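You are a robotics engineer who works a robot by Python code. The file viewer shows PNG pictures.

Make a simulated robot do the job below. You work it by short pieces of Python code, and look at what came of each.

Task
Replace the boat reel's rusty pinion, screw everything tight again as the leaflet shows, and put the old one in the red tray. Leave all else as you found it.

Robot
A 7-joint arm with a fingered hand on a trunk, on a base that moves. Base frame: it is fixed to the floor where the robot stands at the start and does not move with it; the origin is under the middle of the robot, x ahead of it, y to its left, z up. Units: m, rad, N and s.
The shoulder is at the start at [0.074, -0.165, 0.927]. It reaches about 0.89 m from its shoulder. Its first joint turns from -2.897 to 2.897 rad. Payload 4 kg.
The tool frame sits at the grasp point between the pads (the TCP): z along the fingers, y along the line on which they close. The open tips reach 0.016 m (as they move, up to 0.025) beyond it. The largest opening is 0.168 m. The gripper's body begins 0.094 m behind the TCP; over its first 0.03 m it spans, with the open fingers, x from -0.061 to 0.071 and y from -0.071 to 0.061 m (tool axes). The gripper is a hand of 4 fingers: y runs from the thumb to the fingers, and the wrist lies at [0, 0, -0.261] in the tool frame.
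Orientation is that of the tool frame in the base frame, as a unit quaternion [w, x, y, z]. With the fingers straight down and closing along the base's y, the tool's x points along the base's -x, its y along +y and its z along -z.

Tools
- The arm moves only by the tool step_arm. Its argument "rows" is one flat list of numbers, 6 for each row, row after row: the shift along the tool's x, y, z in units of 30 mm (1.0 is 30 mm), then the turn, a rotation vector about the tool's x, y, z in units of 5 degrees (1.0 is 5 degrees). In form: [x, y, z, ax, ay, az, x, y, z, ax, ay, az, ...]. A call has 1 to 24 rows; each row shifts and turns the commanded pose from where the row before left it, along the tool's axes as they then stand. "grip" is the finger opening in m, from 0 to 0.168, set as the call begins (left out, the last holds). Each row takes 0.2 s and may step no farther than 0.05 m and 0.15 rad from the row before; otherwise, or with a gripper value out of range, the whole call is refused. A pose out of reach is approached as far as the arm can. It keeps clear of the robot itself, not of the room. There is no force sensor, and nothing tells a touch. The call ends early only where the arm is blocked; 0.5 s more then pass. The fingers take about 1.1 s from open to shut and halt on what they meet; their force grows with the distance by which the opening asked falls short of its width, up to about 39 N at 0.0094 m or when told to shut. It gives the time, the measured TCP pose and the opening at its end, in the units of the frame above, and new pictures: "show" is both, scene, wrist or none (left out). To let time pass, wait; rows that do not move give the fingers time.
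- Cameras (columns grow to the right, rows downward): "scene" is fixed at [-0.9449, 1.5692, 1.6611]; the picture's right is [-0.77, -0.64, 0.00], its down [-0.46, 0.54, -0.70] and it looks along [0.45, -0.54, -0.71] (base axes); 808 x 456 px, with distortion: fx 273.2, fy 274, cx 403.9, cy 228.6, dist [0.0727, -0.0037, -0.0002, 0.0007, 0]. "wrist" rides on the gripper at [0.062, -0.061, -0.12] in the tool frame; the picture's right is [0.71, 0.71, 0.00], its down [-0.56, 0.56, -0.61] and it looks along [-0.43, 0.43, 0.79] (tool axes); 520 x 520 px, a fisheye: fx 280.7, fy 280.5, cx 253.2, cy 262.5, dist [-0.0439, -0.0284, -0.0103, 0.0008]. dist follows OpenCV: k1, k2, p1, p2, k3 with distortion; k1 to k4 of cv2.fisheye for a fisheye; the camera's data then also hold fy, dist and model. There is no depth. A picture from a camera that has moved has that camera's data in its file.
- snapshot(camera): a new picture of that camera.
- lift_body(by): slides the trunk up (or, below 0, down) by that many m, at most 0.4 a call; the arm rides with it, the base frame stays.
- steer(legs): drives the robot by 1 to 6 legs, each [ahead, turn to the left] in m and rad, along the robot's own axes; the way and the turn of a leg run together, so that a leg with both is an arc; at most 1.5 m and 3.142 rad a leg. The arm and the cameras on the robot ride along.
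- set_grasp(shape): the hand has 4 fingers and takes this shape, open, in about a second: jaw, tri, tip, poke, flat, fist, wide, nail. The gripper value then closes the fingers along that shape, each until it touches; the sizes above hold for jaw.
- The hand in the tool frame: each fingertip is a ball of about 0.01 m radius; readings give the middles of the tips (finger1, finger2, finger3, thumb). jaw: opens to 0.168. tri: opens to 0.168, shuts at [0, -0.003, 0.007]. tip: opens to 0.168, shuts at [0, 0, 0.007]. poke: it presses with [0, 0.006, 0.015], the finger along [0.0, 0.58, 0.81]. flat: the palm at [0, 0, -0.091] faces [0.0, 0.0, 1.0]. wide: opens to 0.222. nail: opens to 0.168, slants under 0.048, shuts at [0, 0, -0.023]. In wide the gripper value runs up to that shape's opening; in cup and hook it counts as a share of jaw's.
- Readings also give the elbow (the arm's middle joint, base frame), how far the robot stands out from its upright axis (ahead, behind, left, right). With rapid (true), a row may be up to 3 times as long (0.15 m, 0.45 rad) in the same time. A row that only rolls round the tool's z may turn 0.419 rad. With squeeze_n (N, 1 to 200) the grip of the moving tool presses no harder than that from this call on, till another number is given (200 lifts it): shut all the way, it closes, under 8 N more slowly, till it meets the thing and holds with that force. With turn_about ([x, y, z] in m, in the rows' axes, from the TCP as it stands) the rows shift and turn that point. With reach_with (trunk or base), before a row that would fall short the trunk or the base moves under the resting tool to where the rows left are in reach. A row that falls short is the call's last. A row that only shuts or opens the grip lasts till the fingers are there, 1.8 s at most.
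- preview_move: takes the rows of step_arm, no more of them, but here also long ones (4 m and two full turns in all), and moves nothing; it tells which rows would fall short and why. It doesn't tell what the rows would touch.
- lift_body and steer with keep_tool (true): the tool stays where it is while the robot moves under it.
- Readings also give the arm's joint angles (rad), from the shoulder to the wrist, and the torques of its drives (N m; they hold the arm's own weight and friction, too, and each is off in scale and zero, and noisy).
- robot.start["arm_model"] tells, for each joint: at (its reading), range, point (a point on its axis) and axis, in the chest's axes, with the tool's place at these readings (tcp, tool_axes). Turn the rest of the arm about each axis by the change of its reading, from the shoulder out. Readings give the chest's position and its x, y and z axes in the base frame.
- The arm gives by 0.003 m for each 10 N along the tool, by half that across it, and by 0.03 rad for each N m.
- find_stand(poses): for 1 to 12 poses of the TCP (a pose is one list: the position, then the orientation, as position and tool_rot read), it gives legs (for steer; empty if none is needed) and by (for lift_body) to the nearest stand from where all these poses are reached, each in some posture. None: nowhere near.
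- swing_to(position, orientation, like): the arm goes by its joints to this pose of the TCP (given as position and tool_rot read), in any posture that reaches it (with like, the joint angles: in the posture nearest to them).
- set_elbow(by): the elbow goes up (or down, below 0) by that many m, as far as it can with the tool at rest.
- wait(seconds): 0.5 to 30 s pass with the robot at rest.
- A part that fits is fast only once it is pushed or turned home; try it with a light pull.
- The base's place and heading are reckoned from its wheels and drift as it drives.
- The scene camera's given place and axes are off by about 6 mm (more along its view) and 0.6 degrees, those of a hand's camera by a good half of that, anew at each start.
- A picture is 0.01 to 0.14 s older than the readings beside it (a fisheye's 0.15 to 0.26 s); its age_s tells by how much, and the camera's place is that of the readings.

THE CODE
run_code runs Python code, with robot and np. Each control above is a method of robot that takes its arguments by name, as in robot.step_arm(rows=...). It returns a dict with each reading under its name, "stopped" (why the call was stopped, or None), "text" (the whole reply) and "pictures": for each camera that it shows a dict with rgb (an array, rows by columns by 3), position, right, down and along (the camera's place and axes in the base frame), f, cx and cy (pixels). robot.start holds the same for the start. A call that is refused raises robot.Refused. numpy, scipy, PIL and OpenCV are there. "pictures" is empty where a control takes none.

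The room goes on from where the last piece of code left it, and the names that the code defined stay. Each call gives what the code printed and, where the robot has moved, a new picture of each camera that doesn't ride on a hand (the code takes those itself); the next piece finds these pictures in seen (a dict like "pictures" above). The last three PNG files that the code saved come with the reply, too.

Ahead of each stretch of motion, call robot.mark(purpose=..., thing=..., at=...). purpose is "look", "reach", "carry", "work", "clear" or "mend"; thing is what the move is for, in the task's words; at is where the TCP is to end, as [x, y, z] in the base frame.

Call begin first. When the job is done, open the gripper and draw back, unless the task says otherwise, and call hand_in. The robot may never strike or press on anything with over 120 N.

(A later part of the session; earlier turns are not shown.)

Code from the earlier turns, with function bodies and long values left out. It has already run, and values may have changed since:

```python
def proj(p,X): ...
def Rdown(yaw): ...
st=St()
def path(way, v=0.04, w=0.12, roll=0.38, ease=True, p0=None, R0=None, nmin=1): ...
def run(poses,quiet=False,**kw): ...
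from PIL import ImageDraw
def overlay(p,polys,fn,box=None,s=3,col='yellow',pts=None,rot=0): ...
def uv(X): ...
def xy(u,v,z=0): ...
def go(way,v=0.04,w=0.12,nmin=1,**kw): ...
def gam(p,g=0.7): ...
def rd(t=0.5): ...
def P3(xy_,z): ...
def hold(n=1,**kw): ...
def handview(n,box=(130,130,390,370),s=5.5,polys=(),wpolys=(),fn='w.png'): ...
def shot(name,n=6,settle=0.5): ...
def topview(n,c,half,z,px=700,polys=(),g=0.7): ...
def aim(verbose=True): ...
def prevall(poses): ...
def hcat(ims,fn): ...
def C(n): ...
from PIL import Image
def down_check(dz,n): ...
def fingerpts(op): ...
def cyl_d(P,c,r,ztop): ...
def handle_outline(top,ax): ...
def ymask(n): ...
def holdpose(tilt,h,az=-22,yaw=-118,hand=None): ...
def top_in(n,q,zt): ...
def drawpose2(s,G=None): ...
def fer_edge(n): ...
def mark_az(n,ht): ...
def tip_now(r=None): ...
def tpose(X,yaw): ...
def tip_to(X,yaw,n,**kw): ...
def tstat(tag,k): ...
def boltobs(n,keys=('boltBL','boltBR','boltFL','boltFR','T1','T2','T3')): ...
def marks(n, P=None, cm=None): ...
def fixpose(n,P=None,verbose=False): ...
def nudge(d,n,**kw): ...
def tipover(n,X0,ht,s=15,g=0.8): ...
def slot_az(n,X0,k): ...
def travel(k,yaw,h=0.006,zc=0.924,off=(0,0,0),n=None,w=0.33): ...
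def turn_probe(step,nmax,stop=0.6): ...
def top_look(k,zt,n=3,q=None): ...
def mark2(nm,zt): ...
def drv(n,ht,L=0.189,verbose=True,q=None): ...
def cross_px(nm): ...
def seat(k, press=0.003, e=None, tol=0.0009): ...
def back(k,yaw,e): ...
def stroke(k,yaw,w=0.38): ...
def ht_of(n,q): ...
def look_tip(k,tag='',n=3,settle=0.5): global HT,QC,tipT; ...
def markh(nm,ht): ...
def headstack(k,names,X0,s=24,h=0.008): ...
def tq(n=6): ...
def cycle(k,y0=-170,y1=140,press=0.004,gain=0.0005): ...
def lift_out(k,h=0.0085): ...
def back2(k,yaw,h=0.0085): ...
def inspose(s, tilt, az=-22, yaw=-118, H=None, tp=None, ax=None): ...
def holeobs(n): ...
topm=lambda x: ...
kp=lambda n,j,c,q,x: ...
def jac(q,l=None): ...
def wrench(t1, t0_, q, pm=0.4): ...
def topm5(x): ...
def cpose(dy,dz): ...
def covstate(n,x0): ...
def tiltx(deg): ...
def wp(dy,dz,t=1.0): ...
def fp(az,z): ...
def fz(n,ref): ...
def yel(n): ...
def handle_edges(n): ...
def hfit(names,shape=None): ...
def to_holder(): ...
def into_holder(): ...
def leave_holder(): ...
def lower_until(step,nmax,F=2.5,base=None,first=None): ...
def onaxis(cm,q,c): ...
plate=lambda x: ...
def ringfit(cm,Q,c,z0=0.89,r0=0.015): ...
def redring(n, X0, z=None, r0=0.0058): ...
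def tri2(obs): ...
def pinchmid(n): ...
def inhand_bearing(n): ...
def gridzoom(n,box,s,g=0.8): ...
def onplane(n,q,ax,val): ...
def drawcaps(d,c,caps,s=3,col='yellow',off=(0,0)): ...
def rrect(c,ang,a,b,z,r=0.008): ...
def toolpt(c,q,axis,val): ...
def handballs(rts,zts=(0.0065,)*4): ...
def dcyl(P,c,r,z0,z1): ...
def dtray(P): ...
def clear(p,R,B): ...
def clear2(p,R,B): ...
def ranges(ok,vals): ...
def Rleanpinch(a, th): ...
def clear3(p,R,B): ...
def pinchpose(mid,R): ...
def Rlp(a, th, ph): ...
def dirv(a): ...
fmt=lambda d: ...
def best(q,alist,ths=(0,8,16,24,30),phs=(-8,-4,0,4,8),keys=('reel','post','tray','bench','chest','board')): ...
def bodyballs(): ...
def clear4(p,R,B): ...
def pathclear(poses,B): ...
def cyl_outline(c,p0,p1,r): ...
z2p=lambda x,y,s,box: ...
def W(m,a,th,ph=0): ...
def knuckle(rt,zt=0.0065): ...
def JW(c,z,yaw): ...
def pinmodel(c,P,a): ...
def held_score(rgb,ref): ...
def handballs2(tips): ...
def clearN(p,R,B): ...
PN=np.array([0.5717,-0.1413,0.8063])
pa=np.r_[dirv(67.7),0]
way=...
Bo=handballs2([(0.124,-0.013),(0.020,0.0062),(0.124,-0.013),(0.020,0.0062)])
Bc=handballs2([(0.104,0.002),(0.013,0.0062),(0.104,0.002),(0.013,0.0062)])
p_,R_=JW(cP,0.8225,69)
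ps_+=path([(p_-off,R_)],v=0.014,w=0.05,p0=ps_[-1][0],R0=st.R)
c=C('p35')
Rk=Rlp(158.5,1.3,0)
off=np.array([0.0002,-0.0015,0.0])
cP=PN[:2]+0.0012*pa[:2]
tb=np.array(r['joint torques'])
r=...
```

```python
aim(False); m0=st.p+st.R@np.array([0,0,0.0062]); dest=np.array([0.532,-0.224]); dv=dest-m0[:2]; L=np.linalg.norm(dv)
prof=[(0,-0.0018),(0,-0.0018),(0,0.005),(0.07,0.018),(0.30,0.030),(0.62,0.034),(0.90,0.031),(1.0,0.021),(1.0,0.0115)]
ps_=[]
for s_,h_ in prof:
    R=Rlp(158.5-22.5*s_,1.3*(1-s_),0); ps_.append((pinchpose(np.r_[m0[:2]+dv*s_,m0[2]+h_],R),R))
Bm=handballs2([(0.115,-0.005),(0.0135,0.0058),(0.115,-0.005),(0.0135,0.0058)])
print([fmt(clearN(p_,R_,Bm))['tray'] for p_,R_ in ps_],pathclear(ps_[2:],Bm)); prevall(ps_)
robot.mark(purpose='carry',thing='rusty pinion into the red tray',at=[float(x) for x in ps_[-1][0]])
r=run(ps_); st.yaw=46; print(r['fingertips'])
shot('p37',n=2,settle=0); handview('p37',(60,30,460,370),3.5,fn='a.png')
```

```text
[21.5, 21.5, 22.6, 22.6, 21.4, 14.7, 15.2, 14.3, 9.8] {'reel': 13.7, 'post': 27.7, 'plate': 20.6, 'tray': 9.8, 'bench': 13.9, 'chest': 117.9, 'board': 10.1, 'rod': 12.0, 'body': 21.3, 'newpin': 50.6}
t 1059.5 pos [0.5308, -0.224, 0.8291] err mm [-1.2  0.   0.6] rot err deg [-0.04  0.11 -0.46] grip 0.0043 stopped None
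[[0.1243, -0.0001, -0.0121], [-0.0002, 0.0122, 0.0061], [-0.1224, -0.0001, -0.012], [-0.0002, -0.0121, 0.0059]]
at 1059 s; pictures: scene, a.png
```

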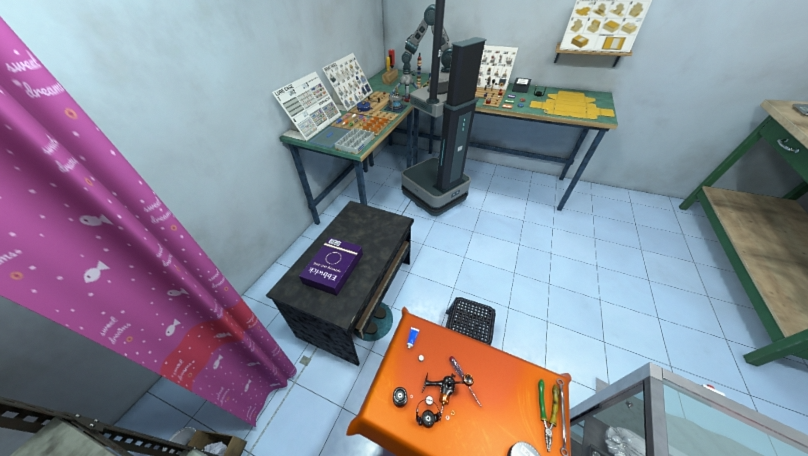

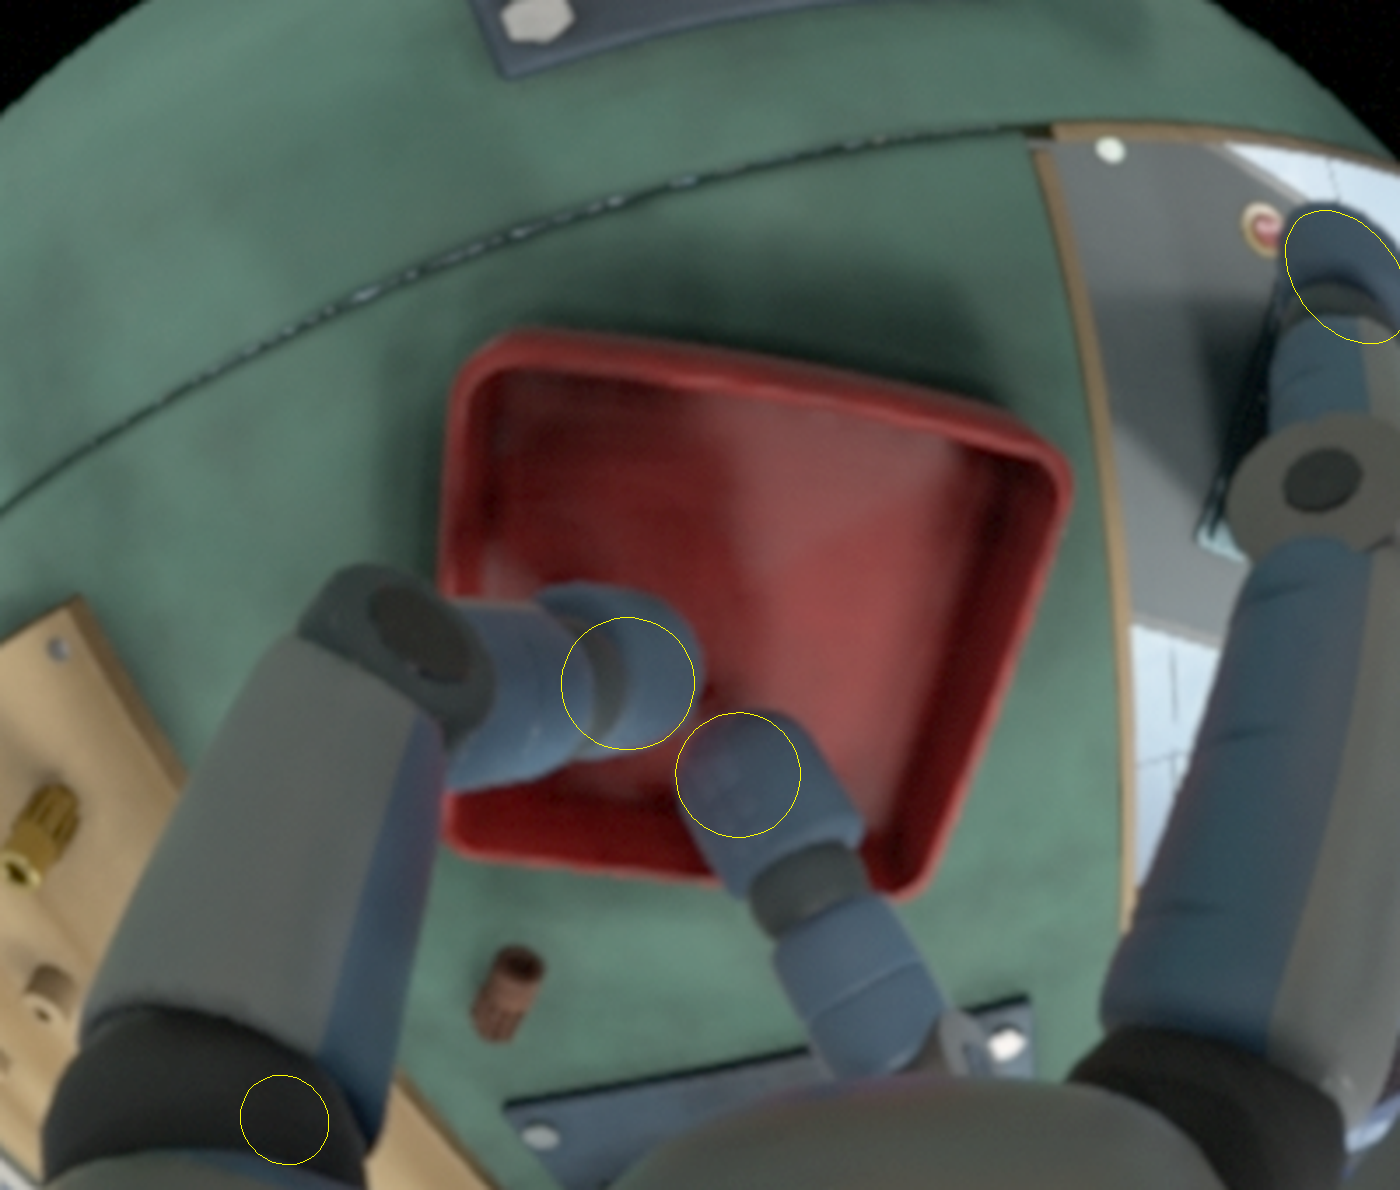

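```python
shot('p38',settle=0); fixpose('p38',verbose=True); c=C('p38')
hcat([topview('p38',(0.568,-0.147),0.04,0.8063,px=960,g=0.7),topview('p35',(0.568,-0.147),0.04,0.8063,px=960,g=0.6)],'a.png')
overlay(gam(c),pinmodel(c,PN,pa),'b.png',(160,270,260,350),12)
```

```text
p38 ['boltFR', 'T1'] [ 1.44 -0.61 -0.62 -0.03 -0.12  0.09] cost 3.4
at 1059 s; pictures: a.png, b.png
```

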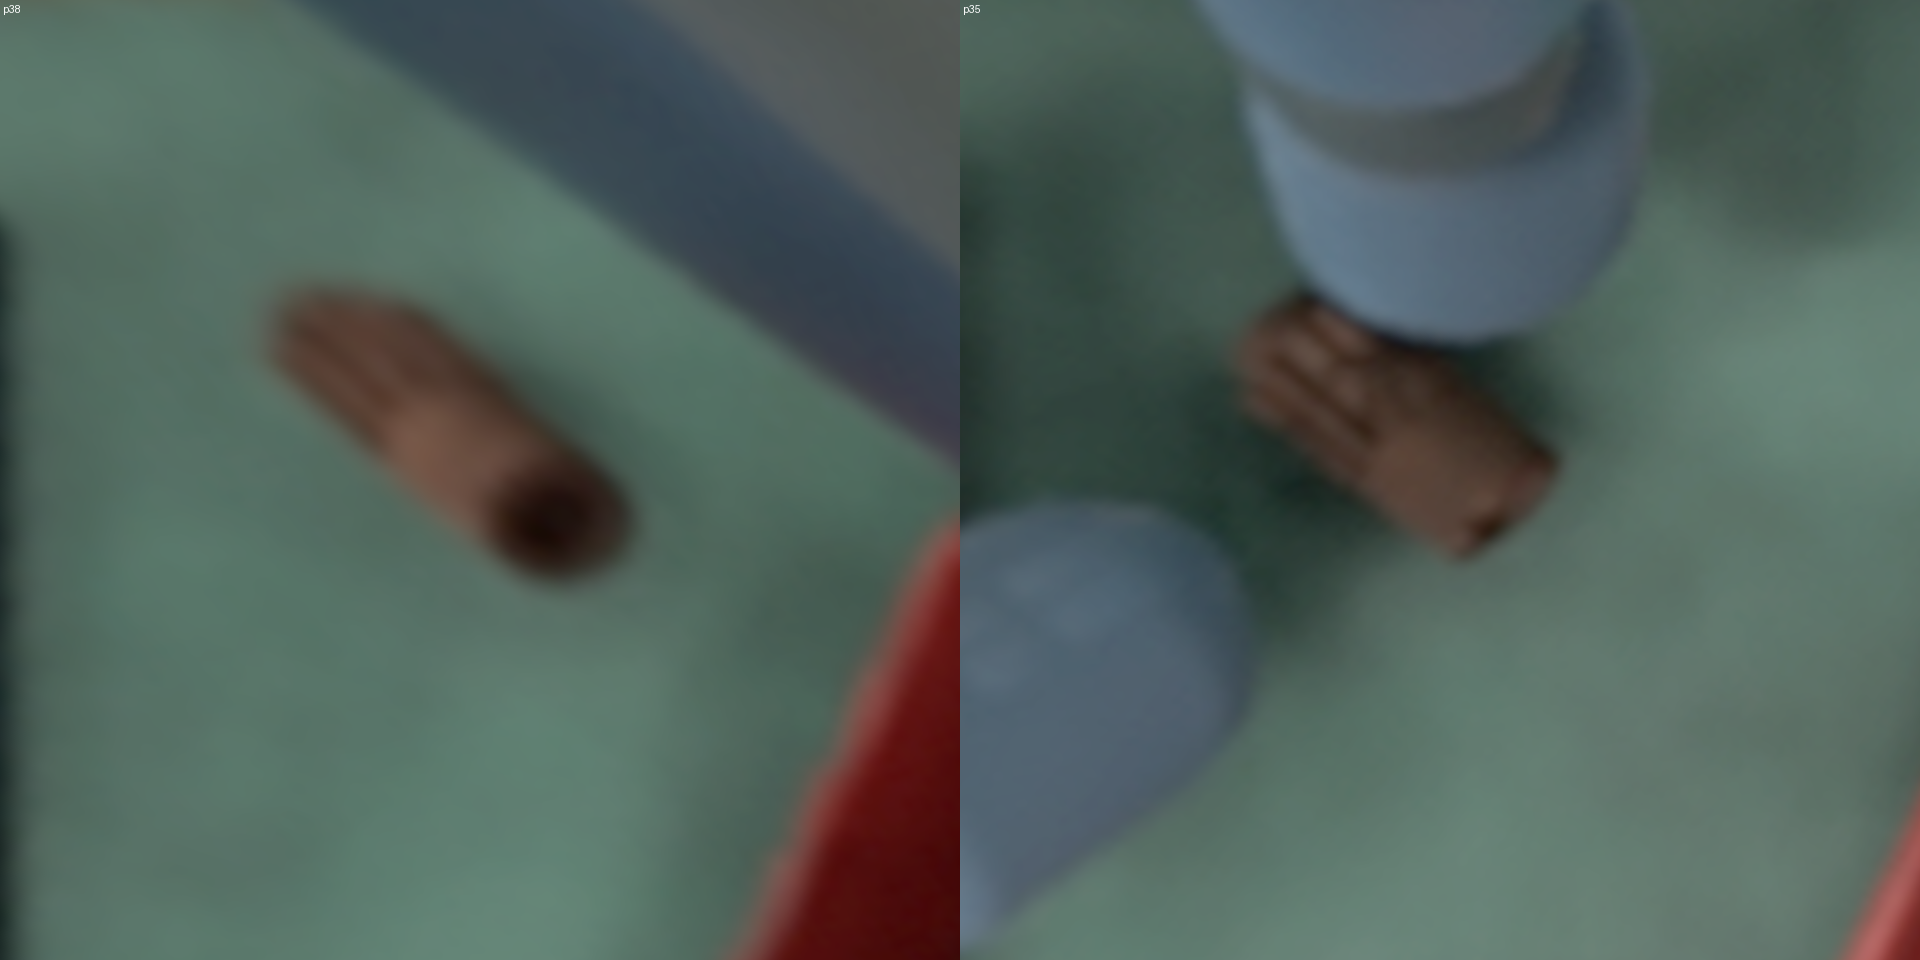

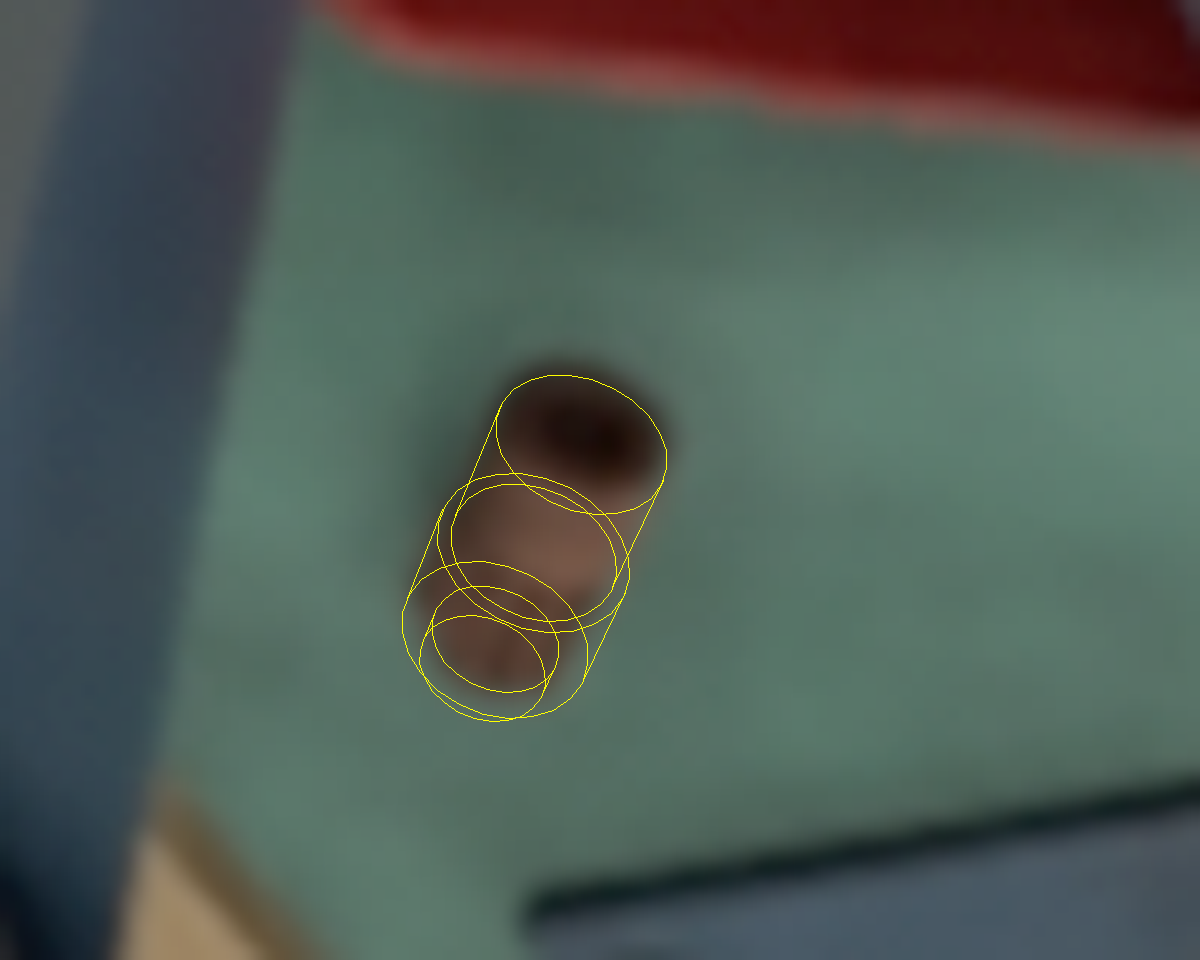

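```python
PN=np.array([0.5713,-0.1420,0.8058]); pa=np.r_[dirv(67.5),0]; cP=PN[:2]+0.0008*pa[:2]; off=np.array([0.0004,-0.0012,0.0])
robot.mark(purpose='mend',thing='rusty pinion that still lies on the bench',at=[0.5715,-0.140,0.818])
aim(False); Rk=Rlp(158,1.3,0)
way=[(st.p+[0.003,0.004,0.018],Rlp(138,0,0)),(pinchpose(P3(cP+[-0.008,-0.02],0.842),Rk),Rlp(154,1,0)),(pinchpose(P3(cP,0.826),Rk)-off,Rk),(pinchpose(P3(cP,0.8135),Rk)-off,Rk)]
print(pathclear(path(way,v=0.004,w=0.03),Bo))
ps_=path(way[:3],v=0.018,w=0.1); ps_+=path(way[3:],v=0.005,p0=way[2][0],R0=Rk,ease=False); r=run(ps_,grip=0.018,squeeze_n=12); st.yaw=68; tb=np.array(r['joint torques'])
shot('p39',settle=0); fixpose('p39',verbose=True); c=C('p39'); print(pinchmid('p39'),cP,st.last['fingertips'])
handview('p39',(180,170,340,330),7,wpolys=pinmodel(c,PN,pa),fn='a.png')
```

```text
{'reel': 11.1, 'post': 29.4, 'plate': 16.7, 'tray': 6.2, 'bench': 19.4, 'chest': 113.5, 'board': 9.1, 'rod': 12.5, 'body': 20.3, 'newpin': 45.6}
t 1062.2 pos [0.5729, -0.1415, 0.8195] err mm [ 1.7 -1.3 -0.2] rot err deg [-0.21  0.05 -0.68] grip 0.0177 stopped None
p39 ['boltBR', 'T1', 'T2', 'T3'] [ 0.71 -0.77  0.51 -0.03 -0.19  0.18] cost 8.7
[ 0.5735 -0.1424  0.8125] [ 0.5716 -0.1413] [[0.1239, 0.0001, -0.0127], [-0.0006, 0.0182, 0.0073], [-0.1235, 0.0, -0.0135], [0.0005, -0.0194, 0.0069]]
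at 1062 s; pictures: scene, a.png
```

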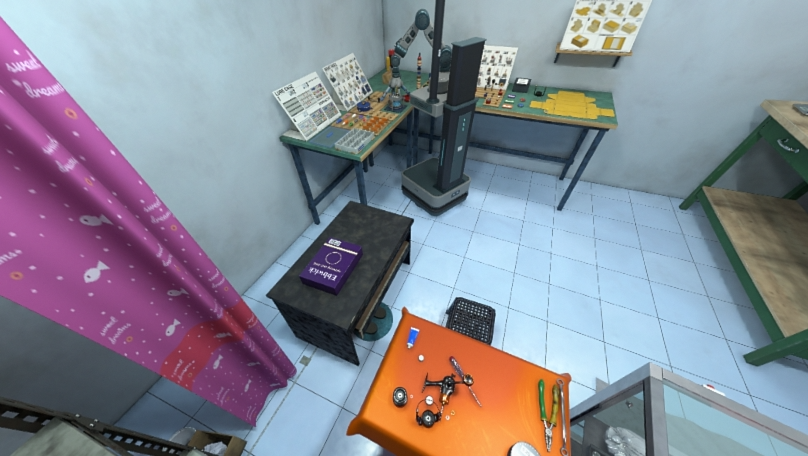

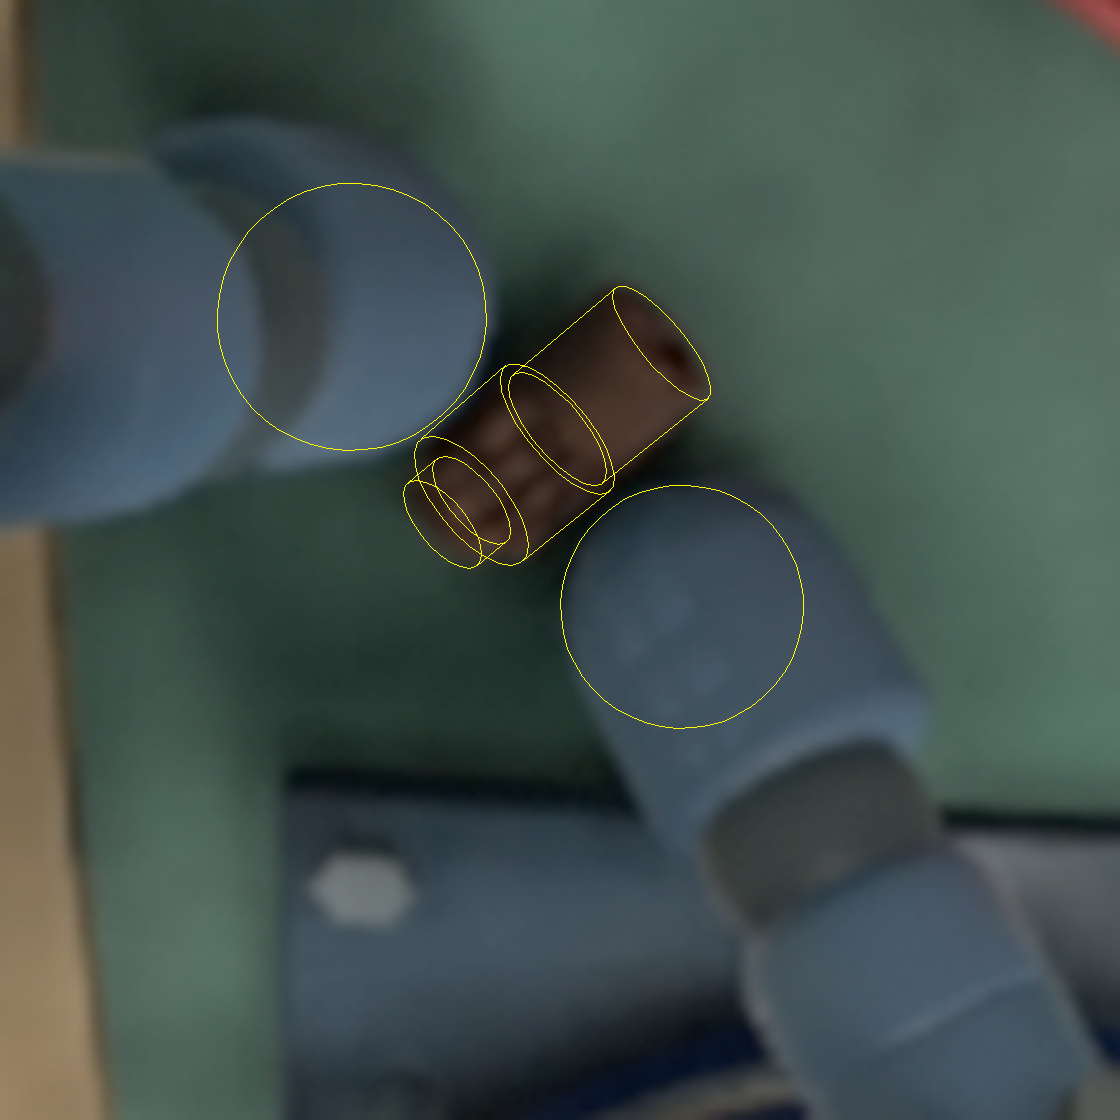

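```python
aim(False); tgt=st.p+[-0.0018,0.001,0]; tgt[2]=0.8178
r=run([((st.p+tgt)/2,st.R),(tgt,st.R)]); print(wrench(r['joint torques'],tb,r['joint angles'],pm=0.15)[0][:3])
t_=r['clock']; r=run([(st.p.copy(),st.R.copy())]+[(st.p+[0,0,0.008*k],st.R) for k in (1,2)],grip=0.0,squeeze_n=4); print(r['clock']-t_,r['fingertips'])
if r['grip_width']>0.005:
    m0=st.p+st.R@np.array([0,0,0.0062]); dest=np.array([0.532,-0.224]); dv=dest-m0[:2]; ps_=[]
    for s_,h_ in [(0.05,0.008),(0.25,0.015),(0.52,0.018),(0.78,0.017),(0.95,0.012),(1.0,0.003),(1.0,-0.005)]:
        R=Rlp(158-22*s_,1.3*(1-s_),0); ps_.append((pinchpose(np.r_[m0[:2]+dv*s_,m0[2]+h_],R),R))
    robot.mark(purpose='carry',thing='rusty pinion into the red tray',at=[float(x) for x in ps_[-1][0]])
    r=run(ps_); st.yaw=46; print(r['fingertips'])
shot('p40',n=2,settle=0); handview('p40',(110,90,410,390),4,fn='a.png')
```

```text
t 1062.8 pos [0.5716, -0.1398, 0.8186] err mm [ 2.2 -0.6  0.8] rot err deg [-0.31 -0.01 -0.68] grip 0.0177 stopped None
[-0.53  0.69 -2.12]
t 1064.0 pos [0.5705, -0.1398, 0.8324] err mm [ 1.1 -0.6 -1.4] rot err deg [-0.21  0.05 -0.68] grip 0.0 stopped None
1.2000000000000455 [[0.1223, 0.0003, -0.0107], [0.0002, 0.0078, 0.006], [-0.1224, -0.0005, -0.0108], [0.0, -0.0085, 0.006]]
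at 1064 s; pictures: scene, a.png
```

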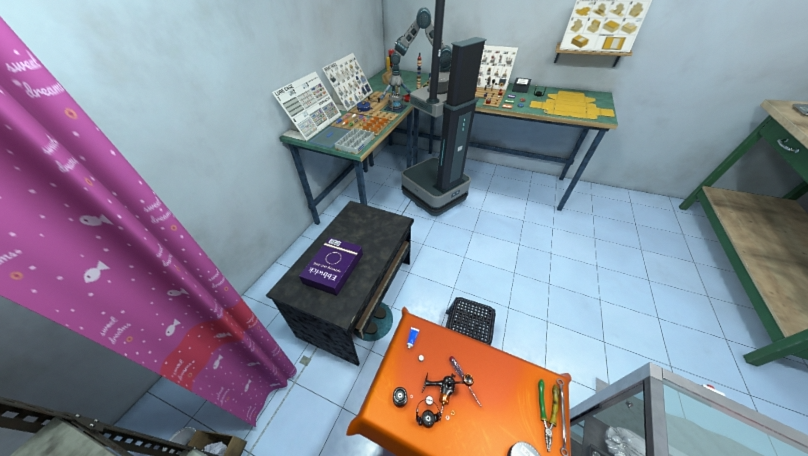

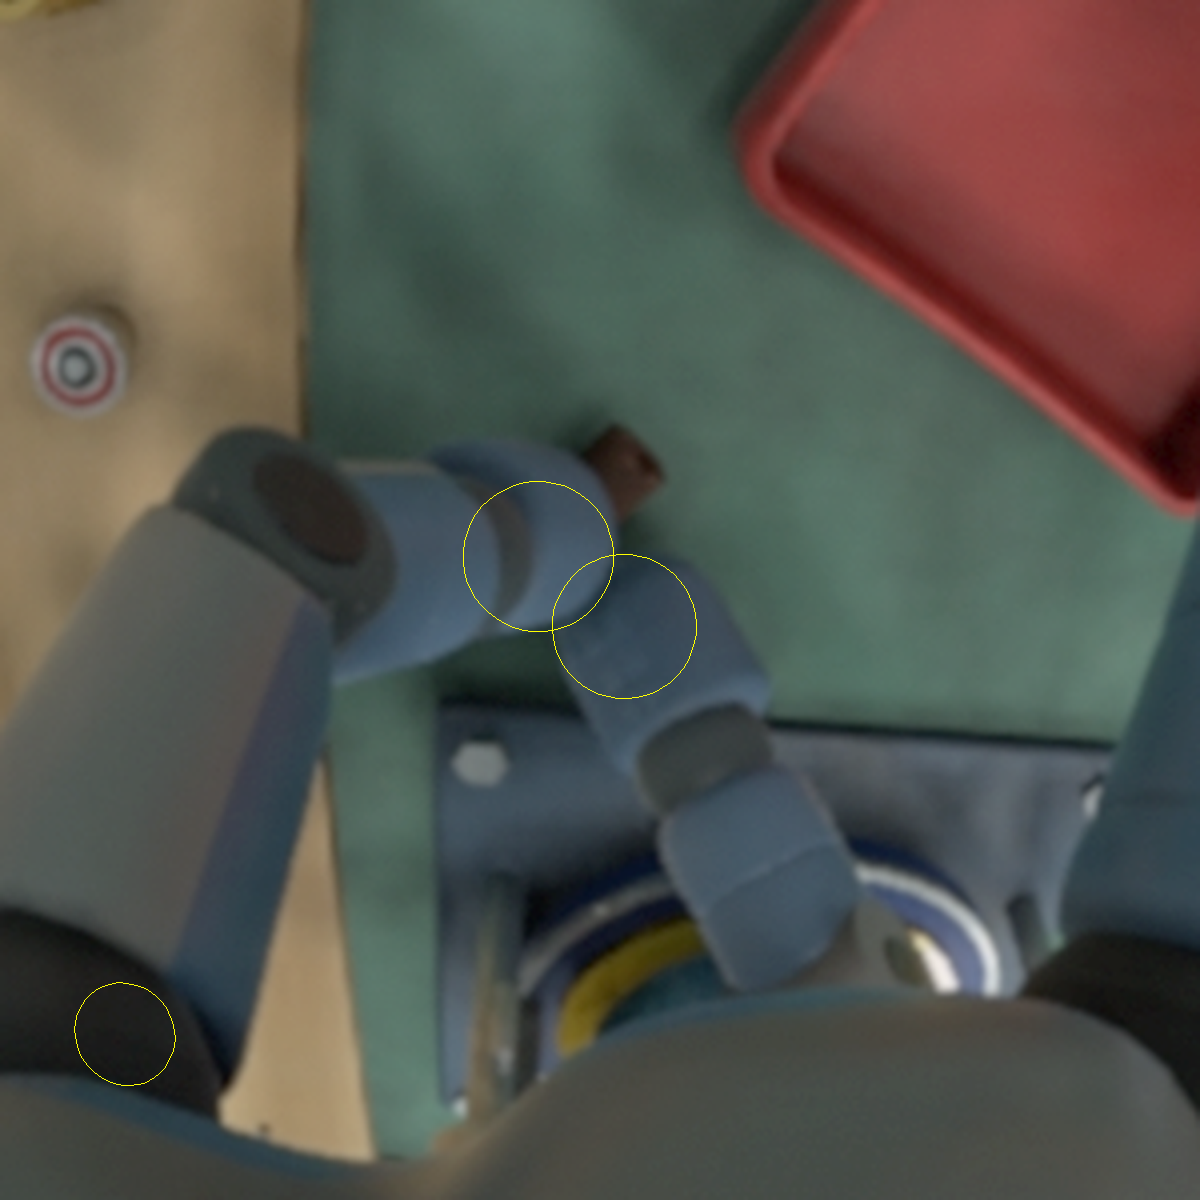

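```python
aim(False); tgt=st.p.copy(); tgt[2]=0.8176
r=run([(st.p+[0,0,-0.0005*k],st.R) for k in (1,2)]+path([(tgt+[0,0,0.004],st.R),(tgt,st.R)],v=0.004,p0=st.p+[0,0,-0.001],R0=st.R),grip=0.018,squeeze_n=12); print(wrench(r['joint torques'],tb,r['joint angles'],pm=0.15)[0][:3],r['fingertips'])
t_=r['clock']; r=hold(grip=0.0,squeeze_n=5,quiet=True); print(r['clock']-t_,r['position'],r['grip_width'],r['fingertips'],wrench(r['joint torques'],tb,r['joint angles'],pm=0.15)[0][:3])
t_=r['clock']; r=run([(st.p+[0,0,0.008*k],st.R) for k in (1,2)]); print(r['clock']-t_,r['fingertips'])
if r['grip_width']>0.004:
    m0=st.p+st.R@np.array([0,0,0.0062]); dest=np.array([0.532,-0.224]); dv=dest-m0[:2]; ps_=[]
    for s_,h_ in [(0.05,0.008),(0.25,0.015),(0.52,0.018),(0.78,0.017),(0.95,0.012),(1.0,0.003),(1.0,-0.005)]:
        R=Rlp(158-22*s_,1.3*(1-s_),0); ps_.append((pinchpose(np.r_[m0[:2]+dv*s_,m0[2]+h_],R),R))
    robot.mark(purpose='carry',thing='rusty pinion into the red tray',at=[float(x) for x in ps_[-1][0]])
    r=run(ps_); st.yaw=46; print(r['fingertips'])
shot('p41',n=2,settle=0); handview('p41',(110,90,410,390),4,fn='a.png')
```

```text
t 1066.3 pos [0.5701, -0.1391, 0.8195] err mm [0.7 0.1 1.9] rot err deg [-0.21  0.05 -0.68] grip 0.019 stopped None
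[-0.41 -0.15 -1.19] [[0.1234, 0.0001, -0.0131], [-0.0002, 0.0183, 0.0061], [-0.1239, 0.0005, -0.0127], [0.0001, -0.0184, 0.007]]
1.400000000000091 [0.5688, -0.14, 0.8184] 0.0068 [[0.1153, 0.0, -0.0058], [0.0001, 0.0128, 0.0058], [-0.1162, 0.0006, -0.005], [0.0002, -0.0113, 0.0064]] [ 0.03 -0.28 -1.94]
t 1068.6 pos [0.57, -0.1382, 0.8333] err mm [ 0.6  1.  -0.3] rot err deg [-0.21  0.05 -0.68] grip 0.0001 stopped None
0.8999999999998636 [[0.1165, -0.0007, -0.0073], [0.0002, 0.009, 0.0069], [-0.1167, -0.0001, -0.0068], [-0.0001, -0.0085, 0.0069]]
at 1069 s; pictures: scene, a.png
```

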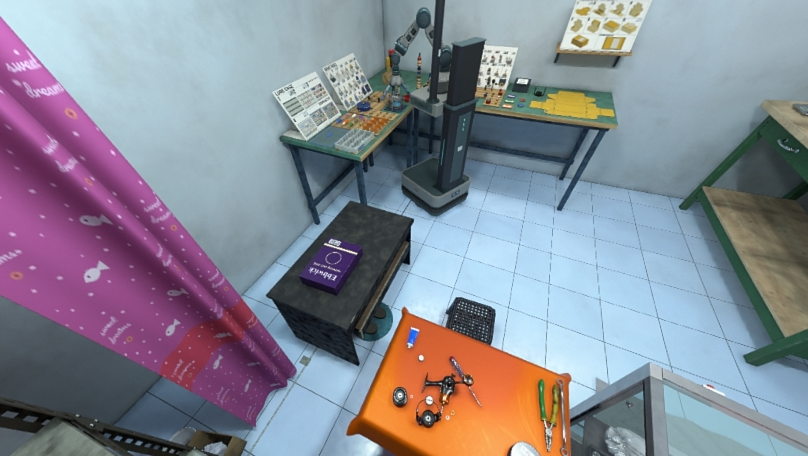

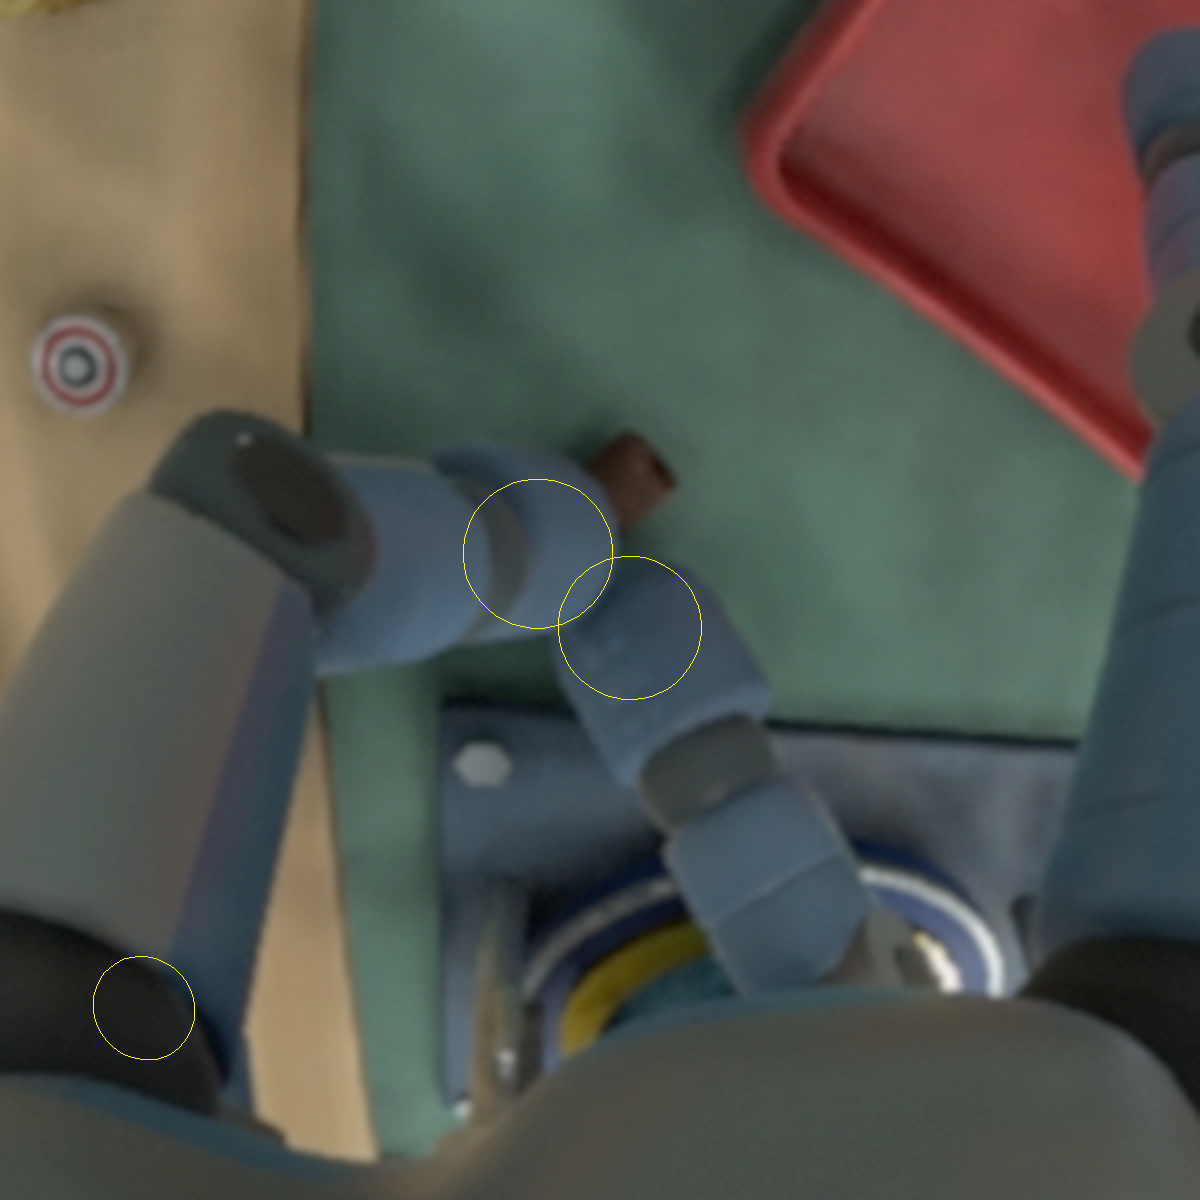

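```python
def edgeprofile(n,z,v0=-0.315,v1=-0.285,us=np.arange(0.525,0.556,0.0005)):
    c=C(n); from scipy.ndimage import map_coordinates
    out=[]
    for u_ in us:
        q=proj(c,np.array([xy(u_,v_,z) for v_ in np.linspace(v0,v1,12)])); out.append([map_coordinates(c['rgb'][...,k].astype(float),[q[:,1],q[:,0]],order=1).mean() for k in range(3)])
    return us,np.array(out)
shot('p42',settle=0); fixpose('p42',verbose=True)
im=Image.new('RGB',(1800,1100),'white'); d=ImageDraw.Draw(im)
for i,(n,v0,v1) in enumerate([('p18',-0.37,-0.33),('p24',-0.40,-0.36),('p34',-0.34,-0.30),('p38',-0.41,-0.37),('p42',-0.40,-0.36)]):
    for j,z_ in enumerate((0.80,0.809)):
        us,P=edgeprofile(n,z_,v0,v1); x0=j*900; y0=i*220+210
        for k,col in enumerate(('red','green','blue')): d.line([(x0+20+(u_-0.525)*28000,y0-P[m,k]) for m,u_ in enumerate(us)],fill=col)
        for u_ in np.arange(0.525,0.556,0.005): d.line([(x0+20+(u_-0.525)*28000,y0),(x0+20+(u_-0.525)*28000,y0-200)],fill='lightgray'); d.text((x0+22+(u_-0.525)*28000,y0-10),'%.3f'%u_,fill='black')
        d.text((x0+25,y0-200),'%s z=%.3f cam u %.3f z %.3f'%(n,z_,uv(C(n)['position'])[0],C(n)['position'][2]),fill='black')
im.save('a.png')
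hcat([topview('p42',(0.585,-0.15),0.06,0.809,px=950),topview('p18',(0.60,-0.17),0.06,0.809,px=950)],'b.png')
```

```text
p42 ['T1', 'T2', 'T3'] [ 0.39 -1.29 -0.8  -0.05  0.01  0.03] cost 2.5
at 1069 s; pictures: a.png, b.png
```

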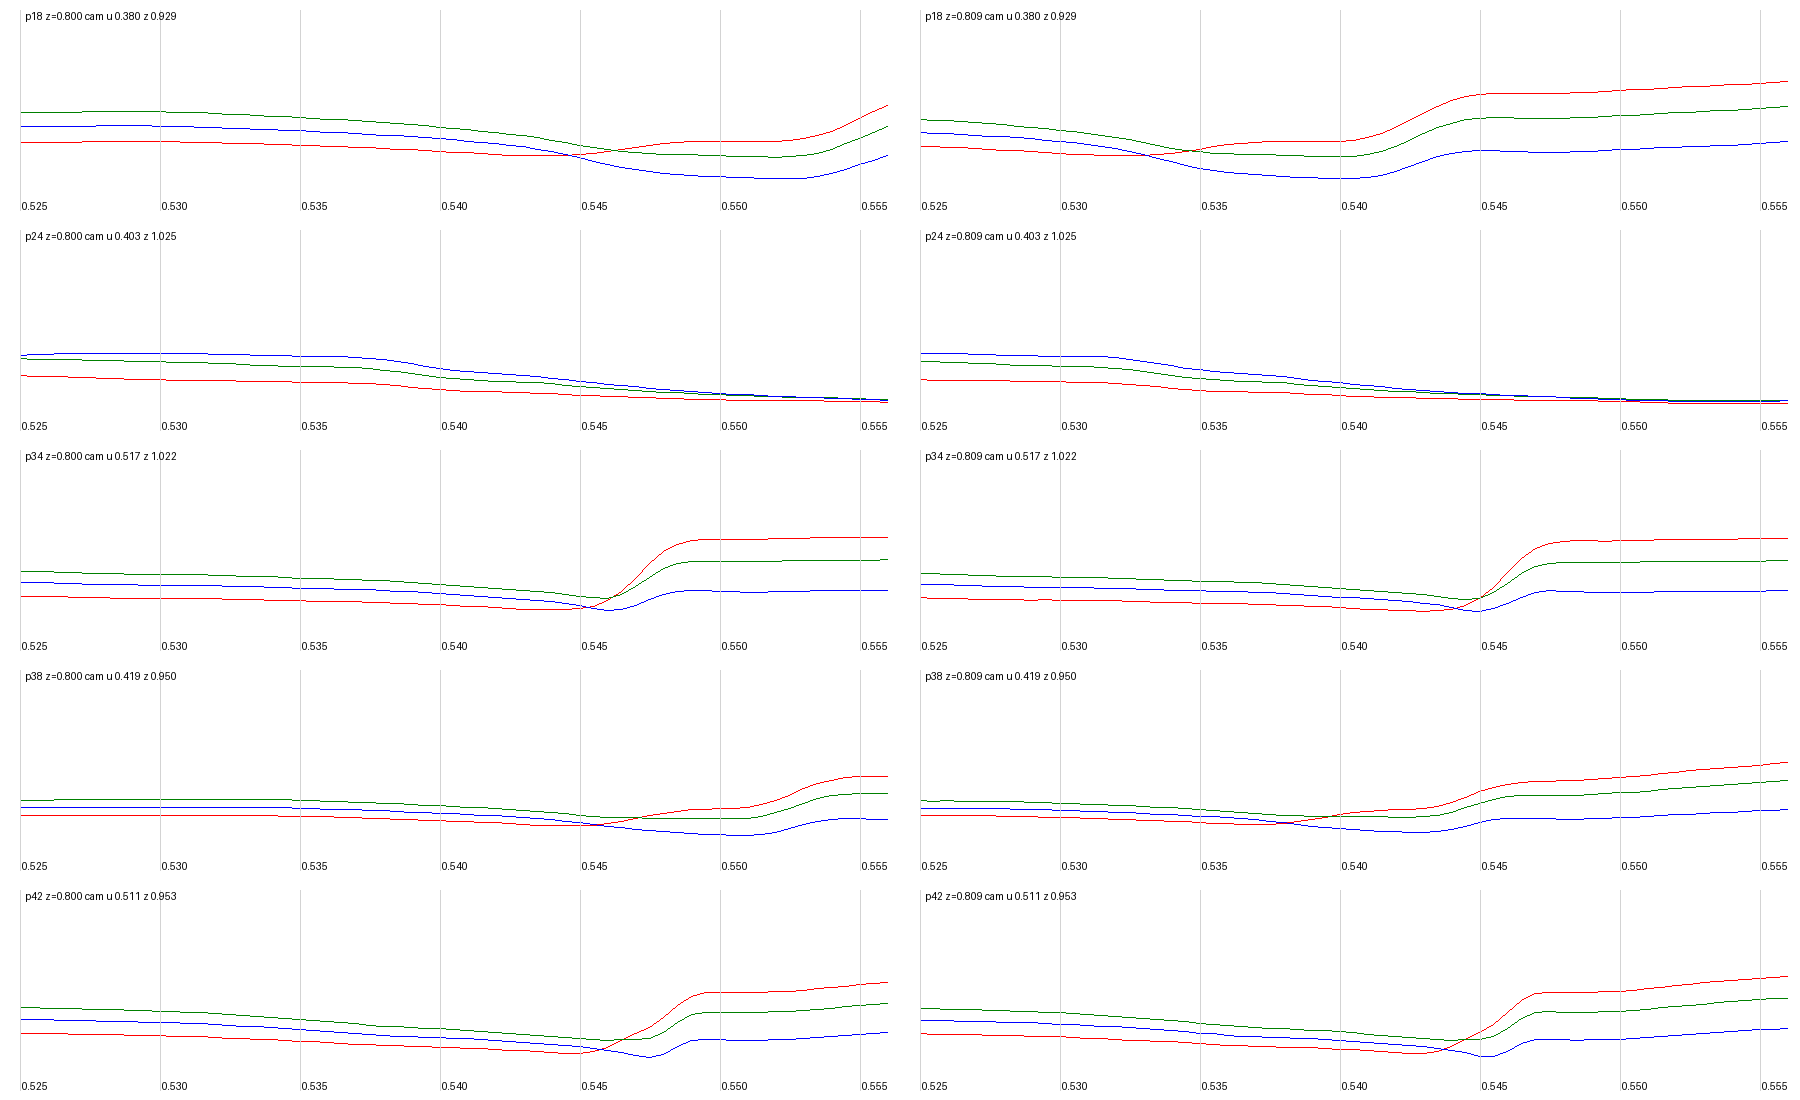

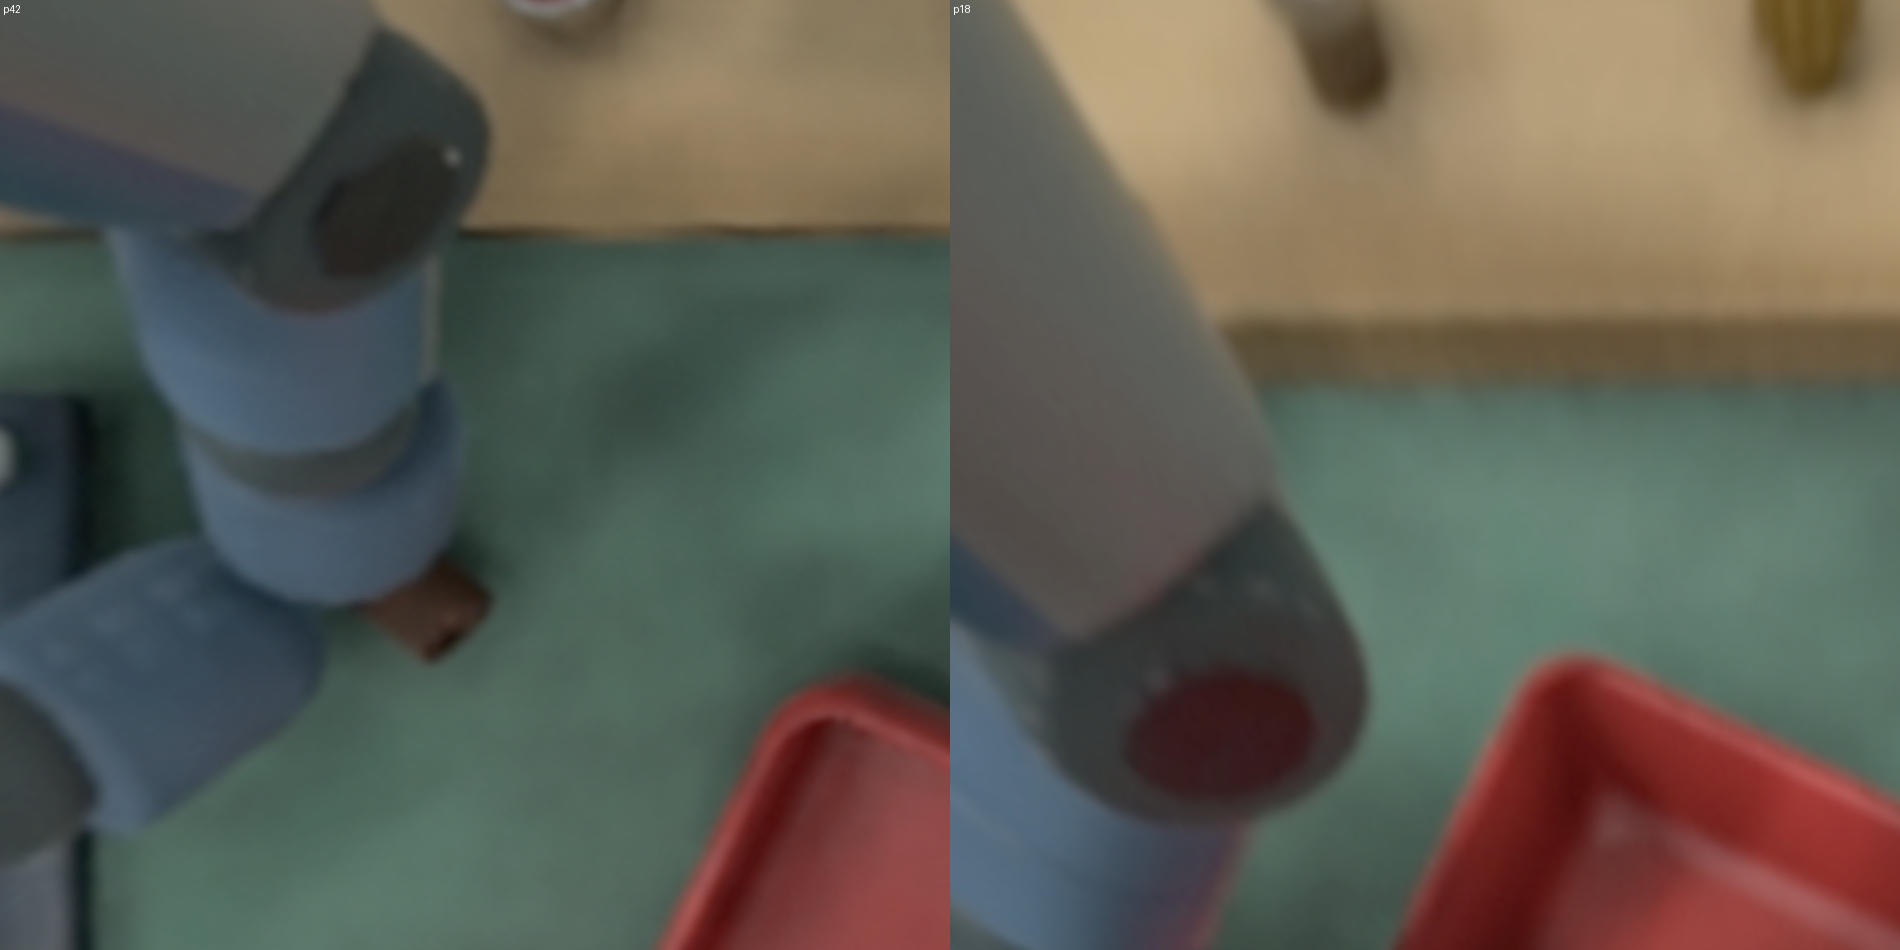

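```python
UE=0.5462; ZB=0.8072
PN=np.array([0.5703,-0.1415,0.8058])
robot.mark(purpose='mend',thing='rusty pinion, to be rolled up onto the board edge where the tips can get beside it',at=[0.570,-0.141,0.819])
aim(False); r=go([(np.array([0.573,-0.146,0.90]),Rdown(68))],v=0.022,w=0.1); st.yaw=68
r=robot.set_grasp(shape='jaw'); st.last=r
shot('p43',settle=0.5); fixpose('p43',verbose=True)
topview('p43',(0.568,-0.147),0.04,0.8058,px=960,g=0.6).save('a.png')
```

```text
t 1070.2 pos [0.5744, -0.1462, 0.8993] err mm [ 1.4 -0.2 -0.7] rot err deg [-0.16  0.03 -0.75] grip 0.0001 stopped None
p43 ['boltBR', 'boltFR'] [ 0.65 -0.61 -0.12  0.   -0.03  0.03] cost 0.6
at 1072 s; pictures: scene, a.png
```

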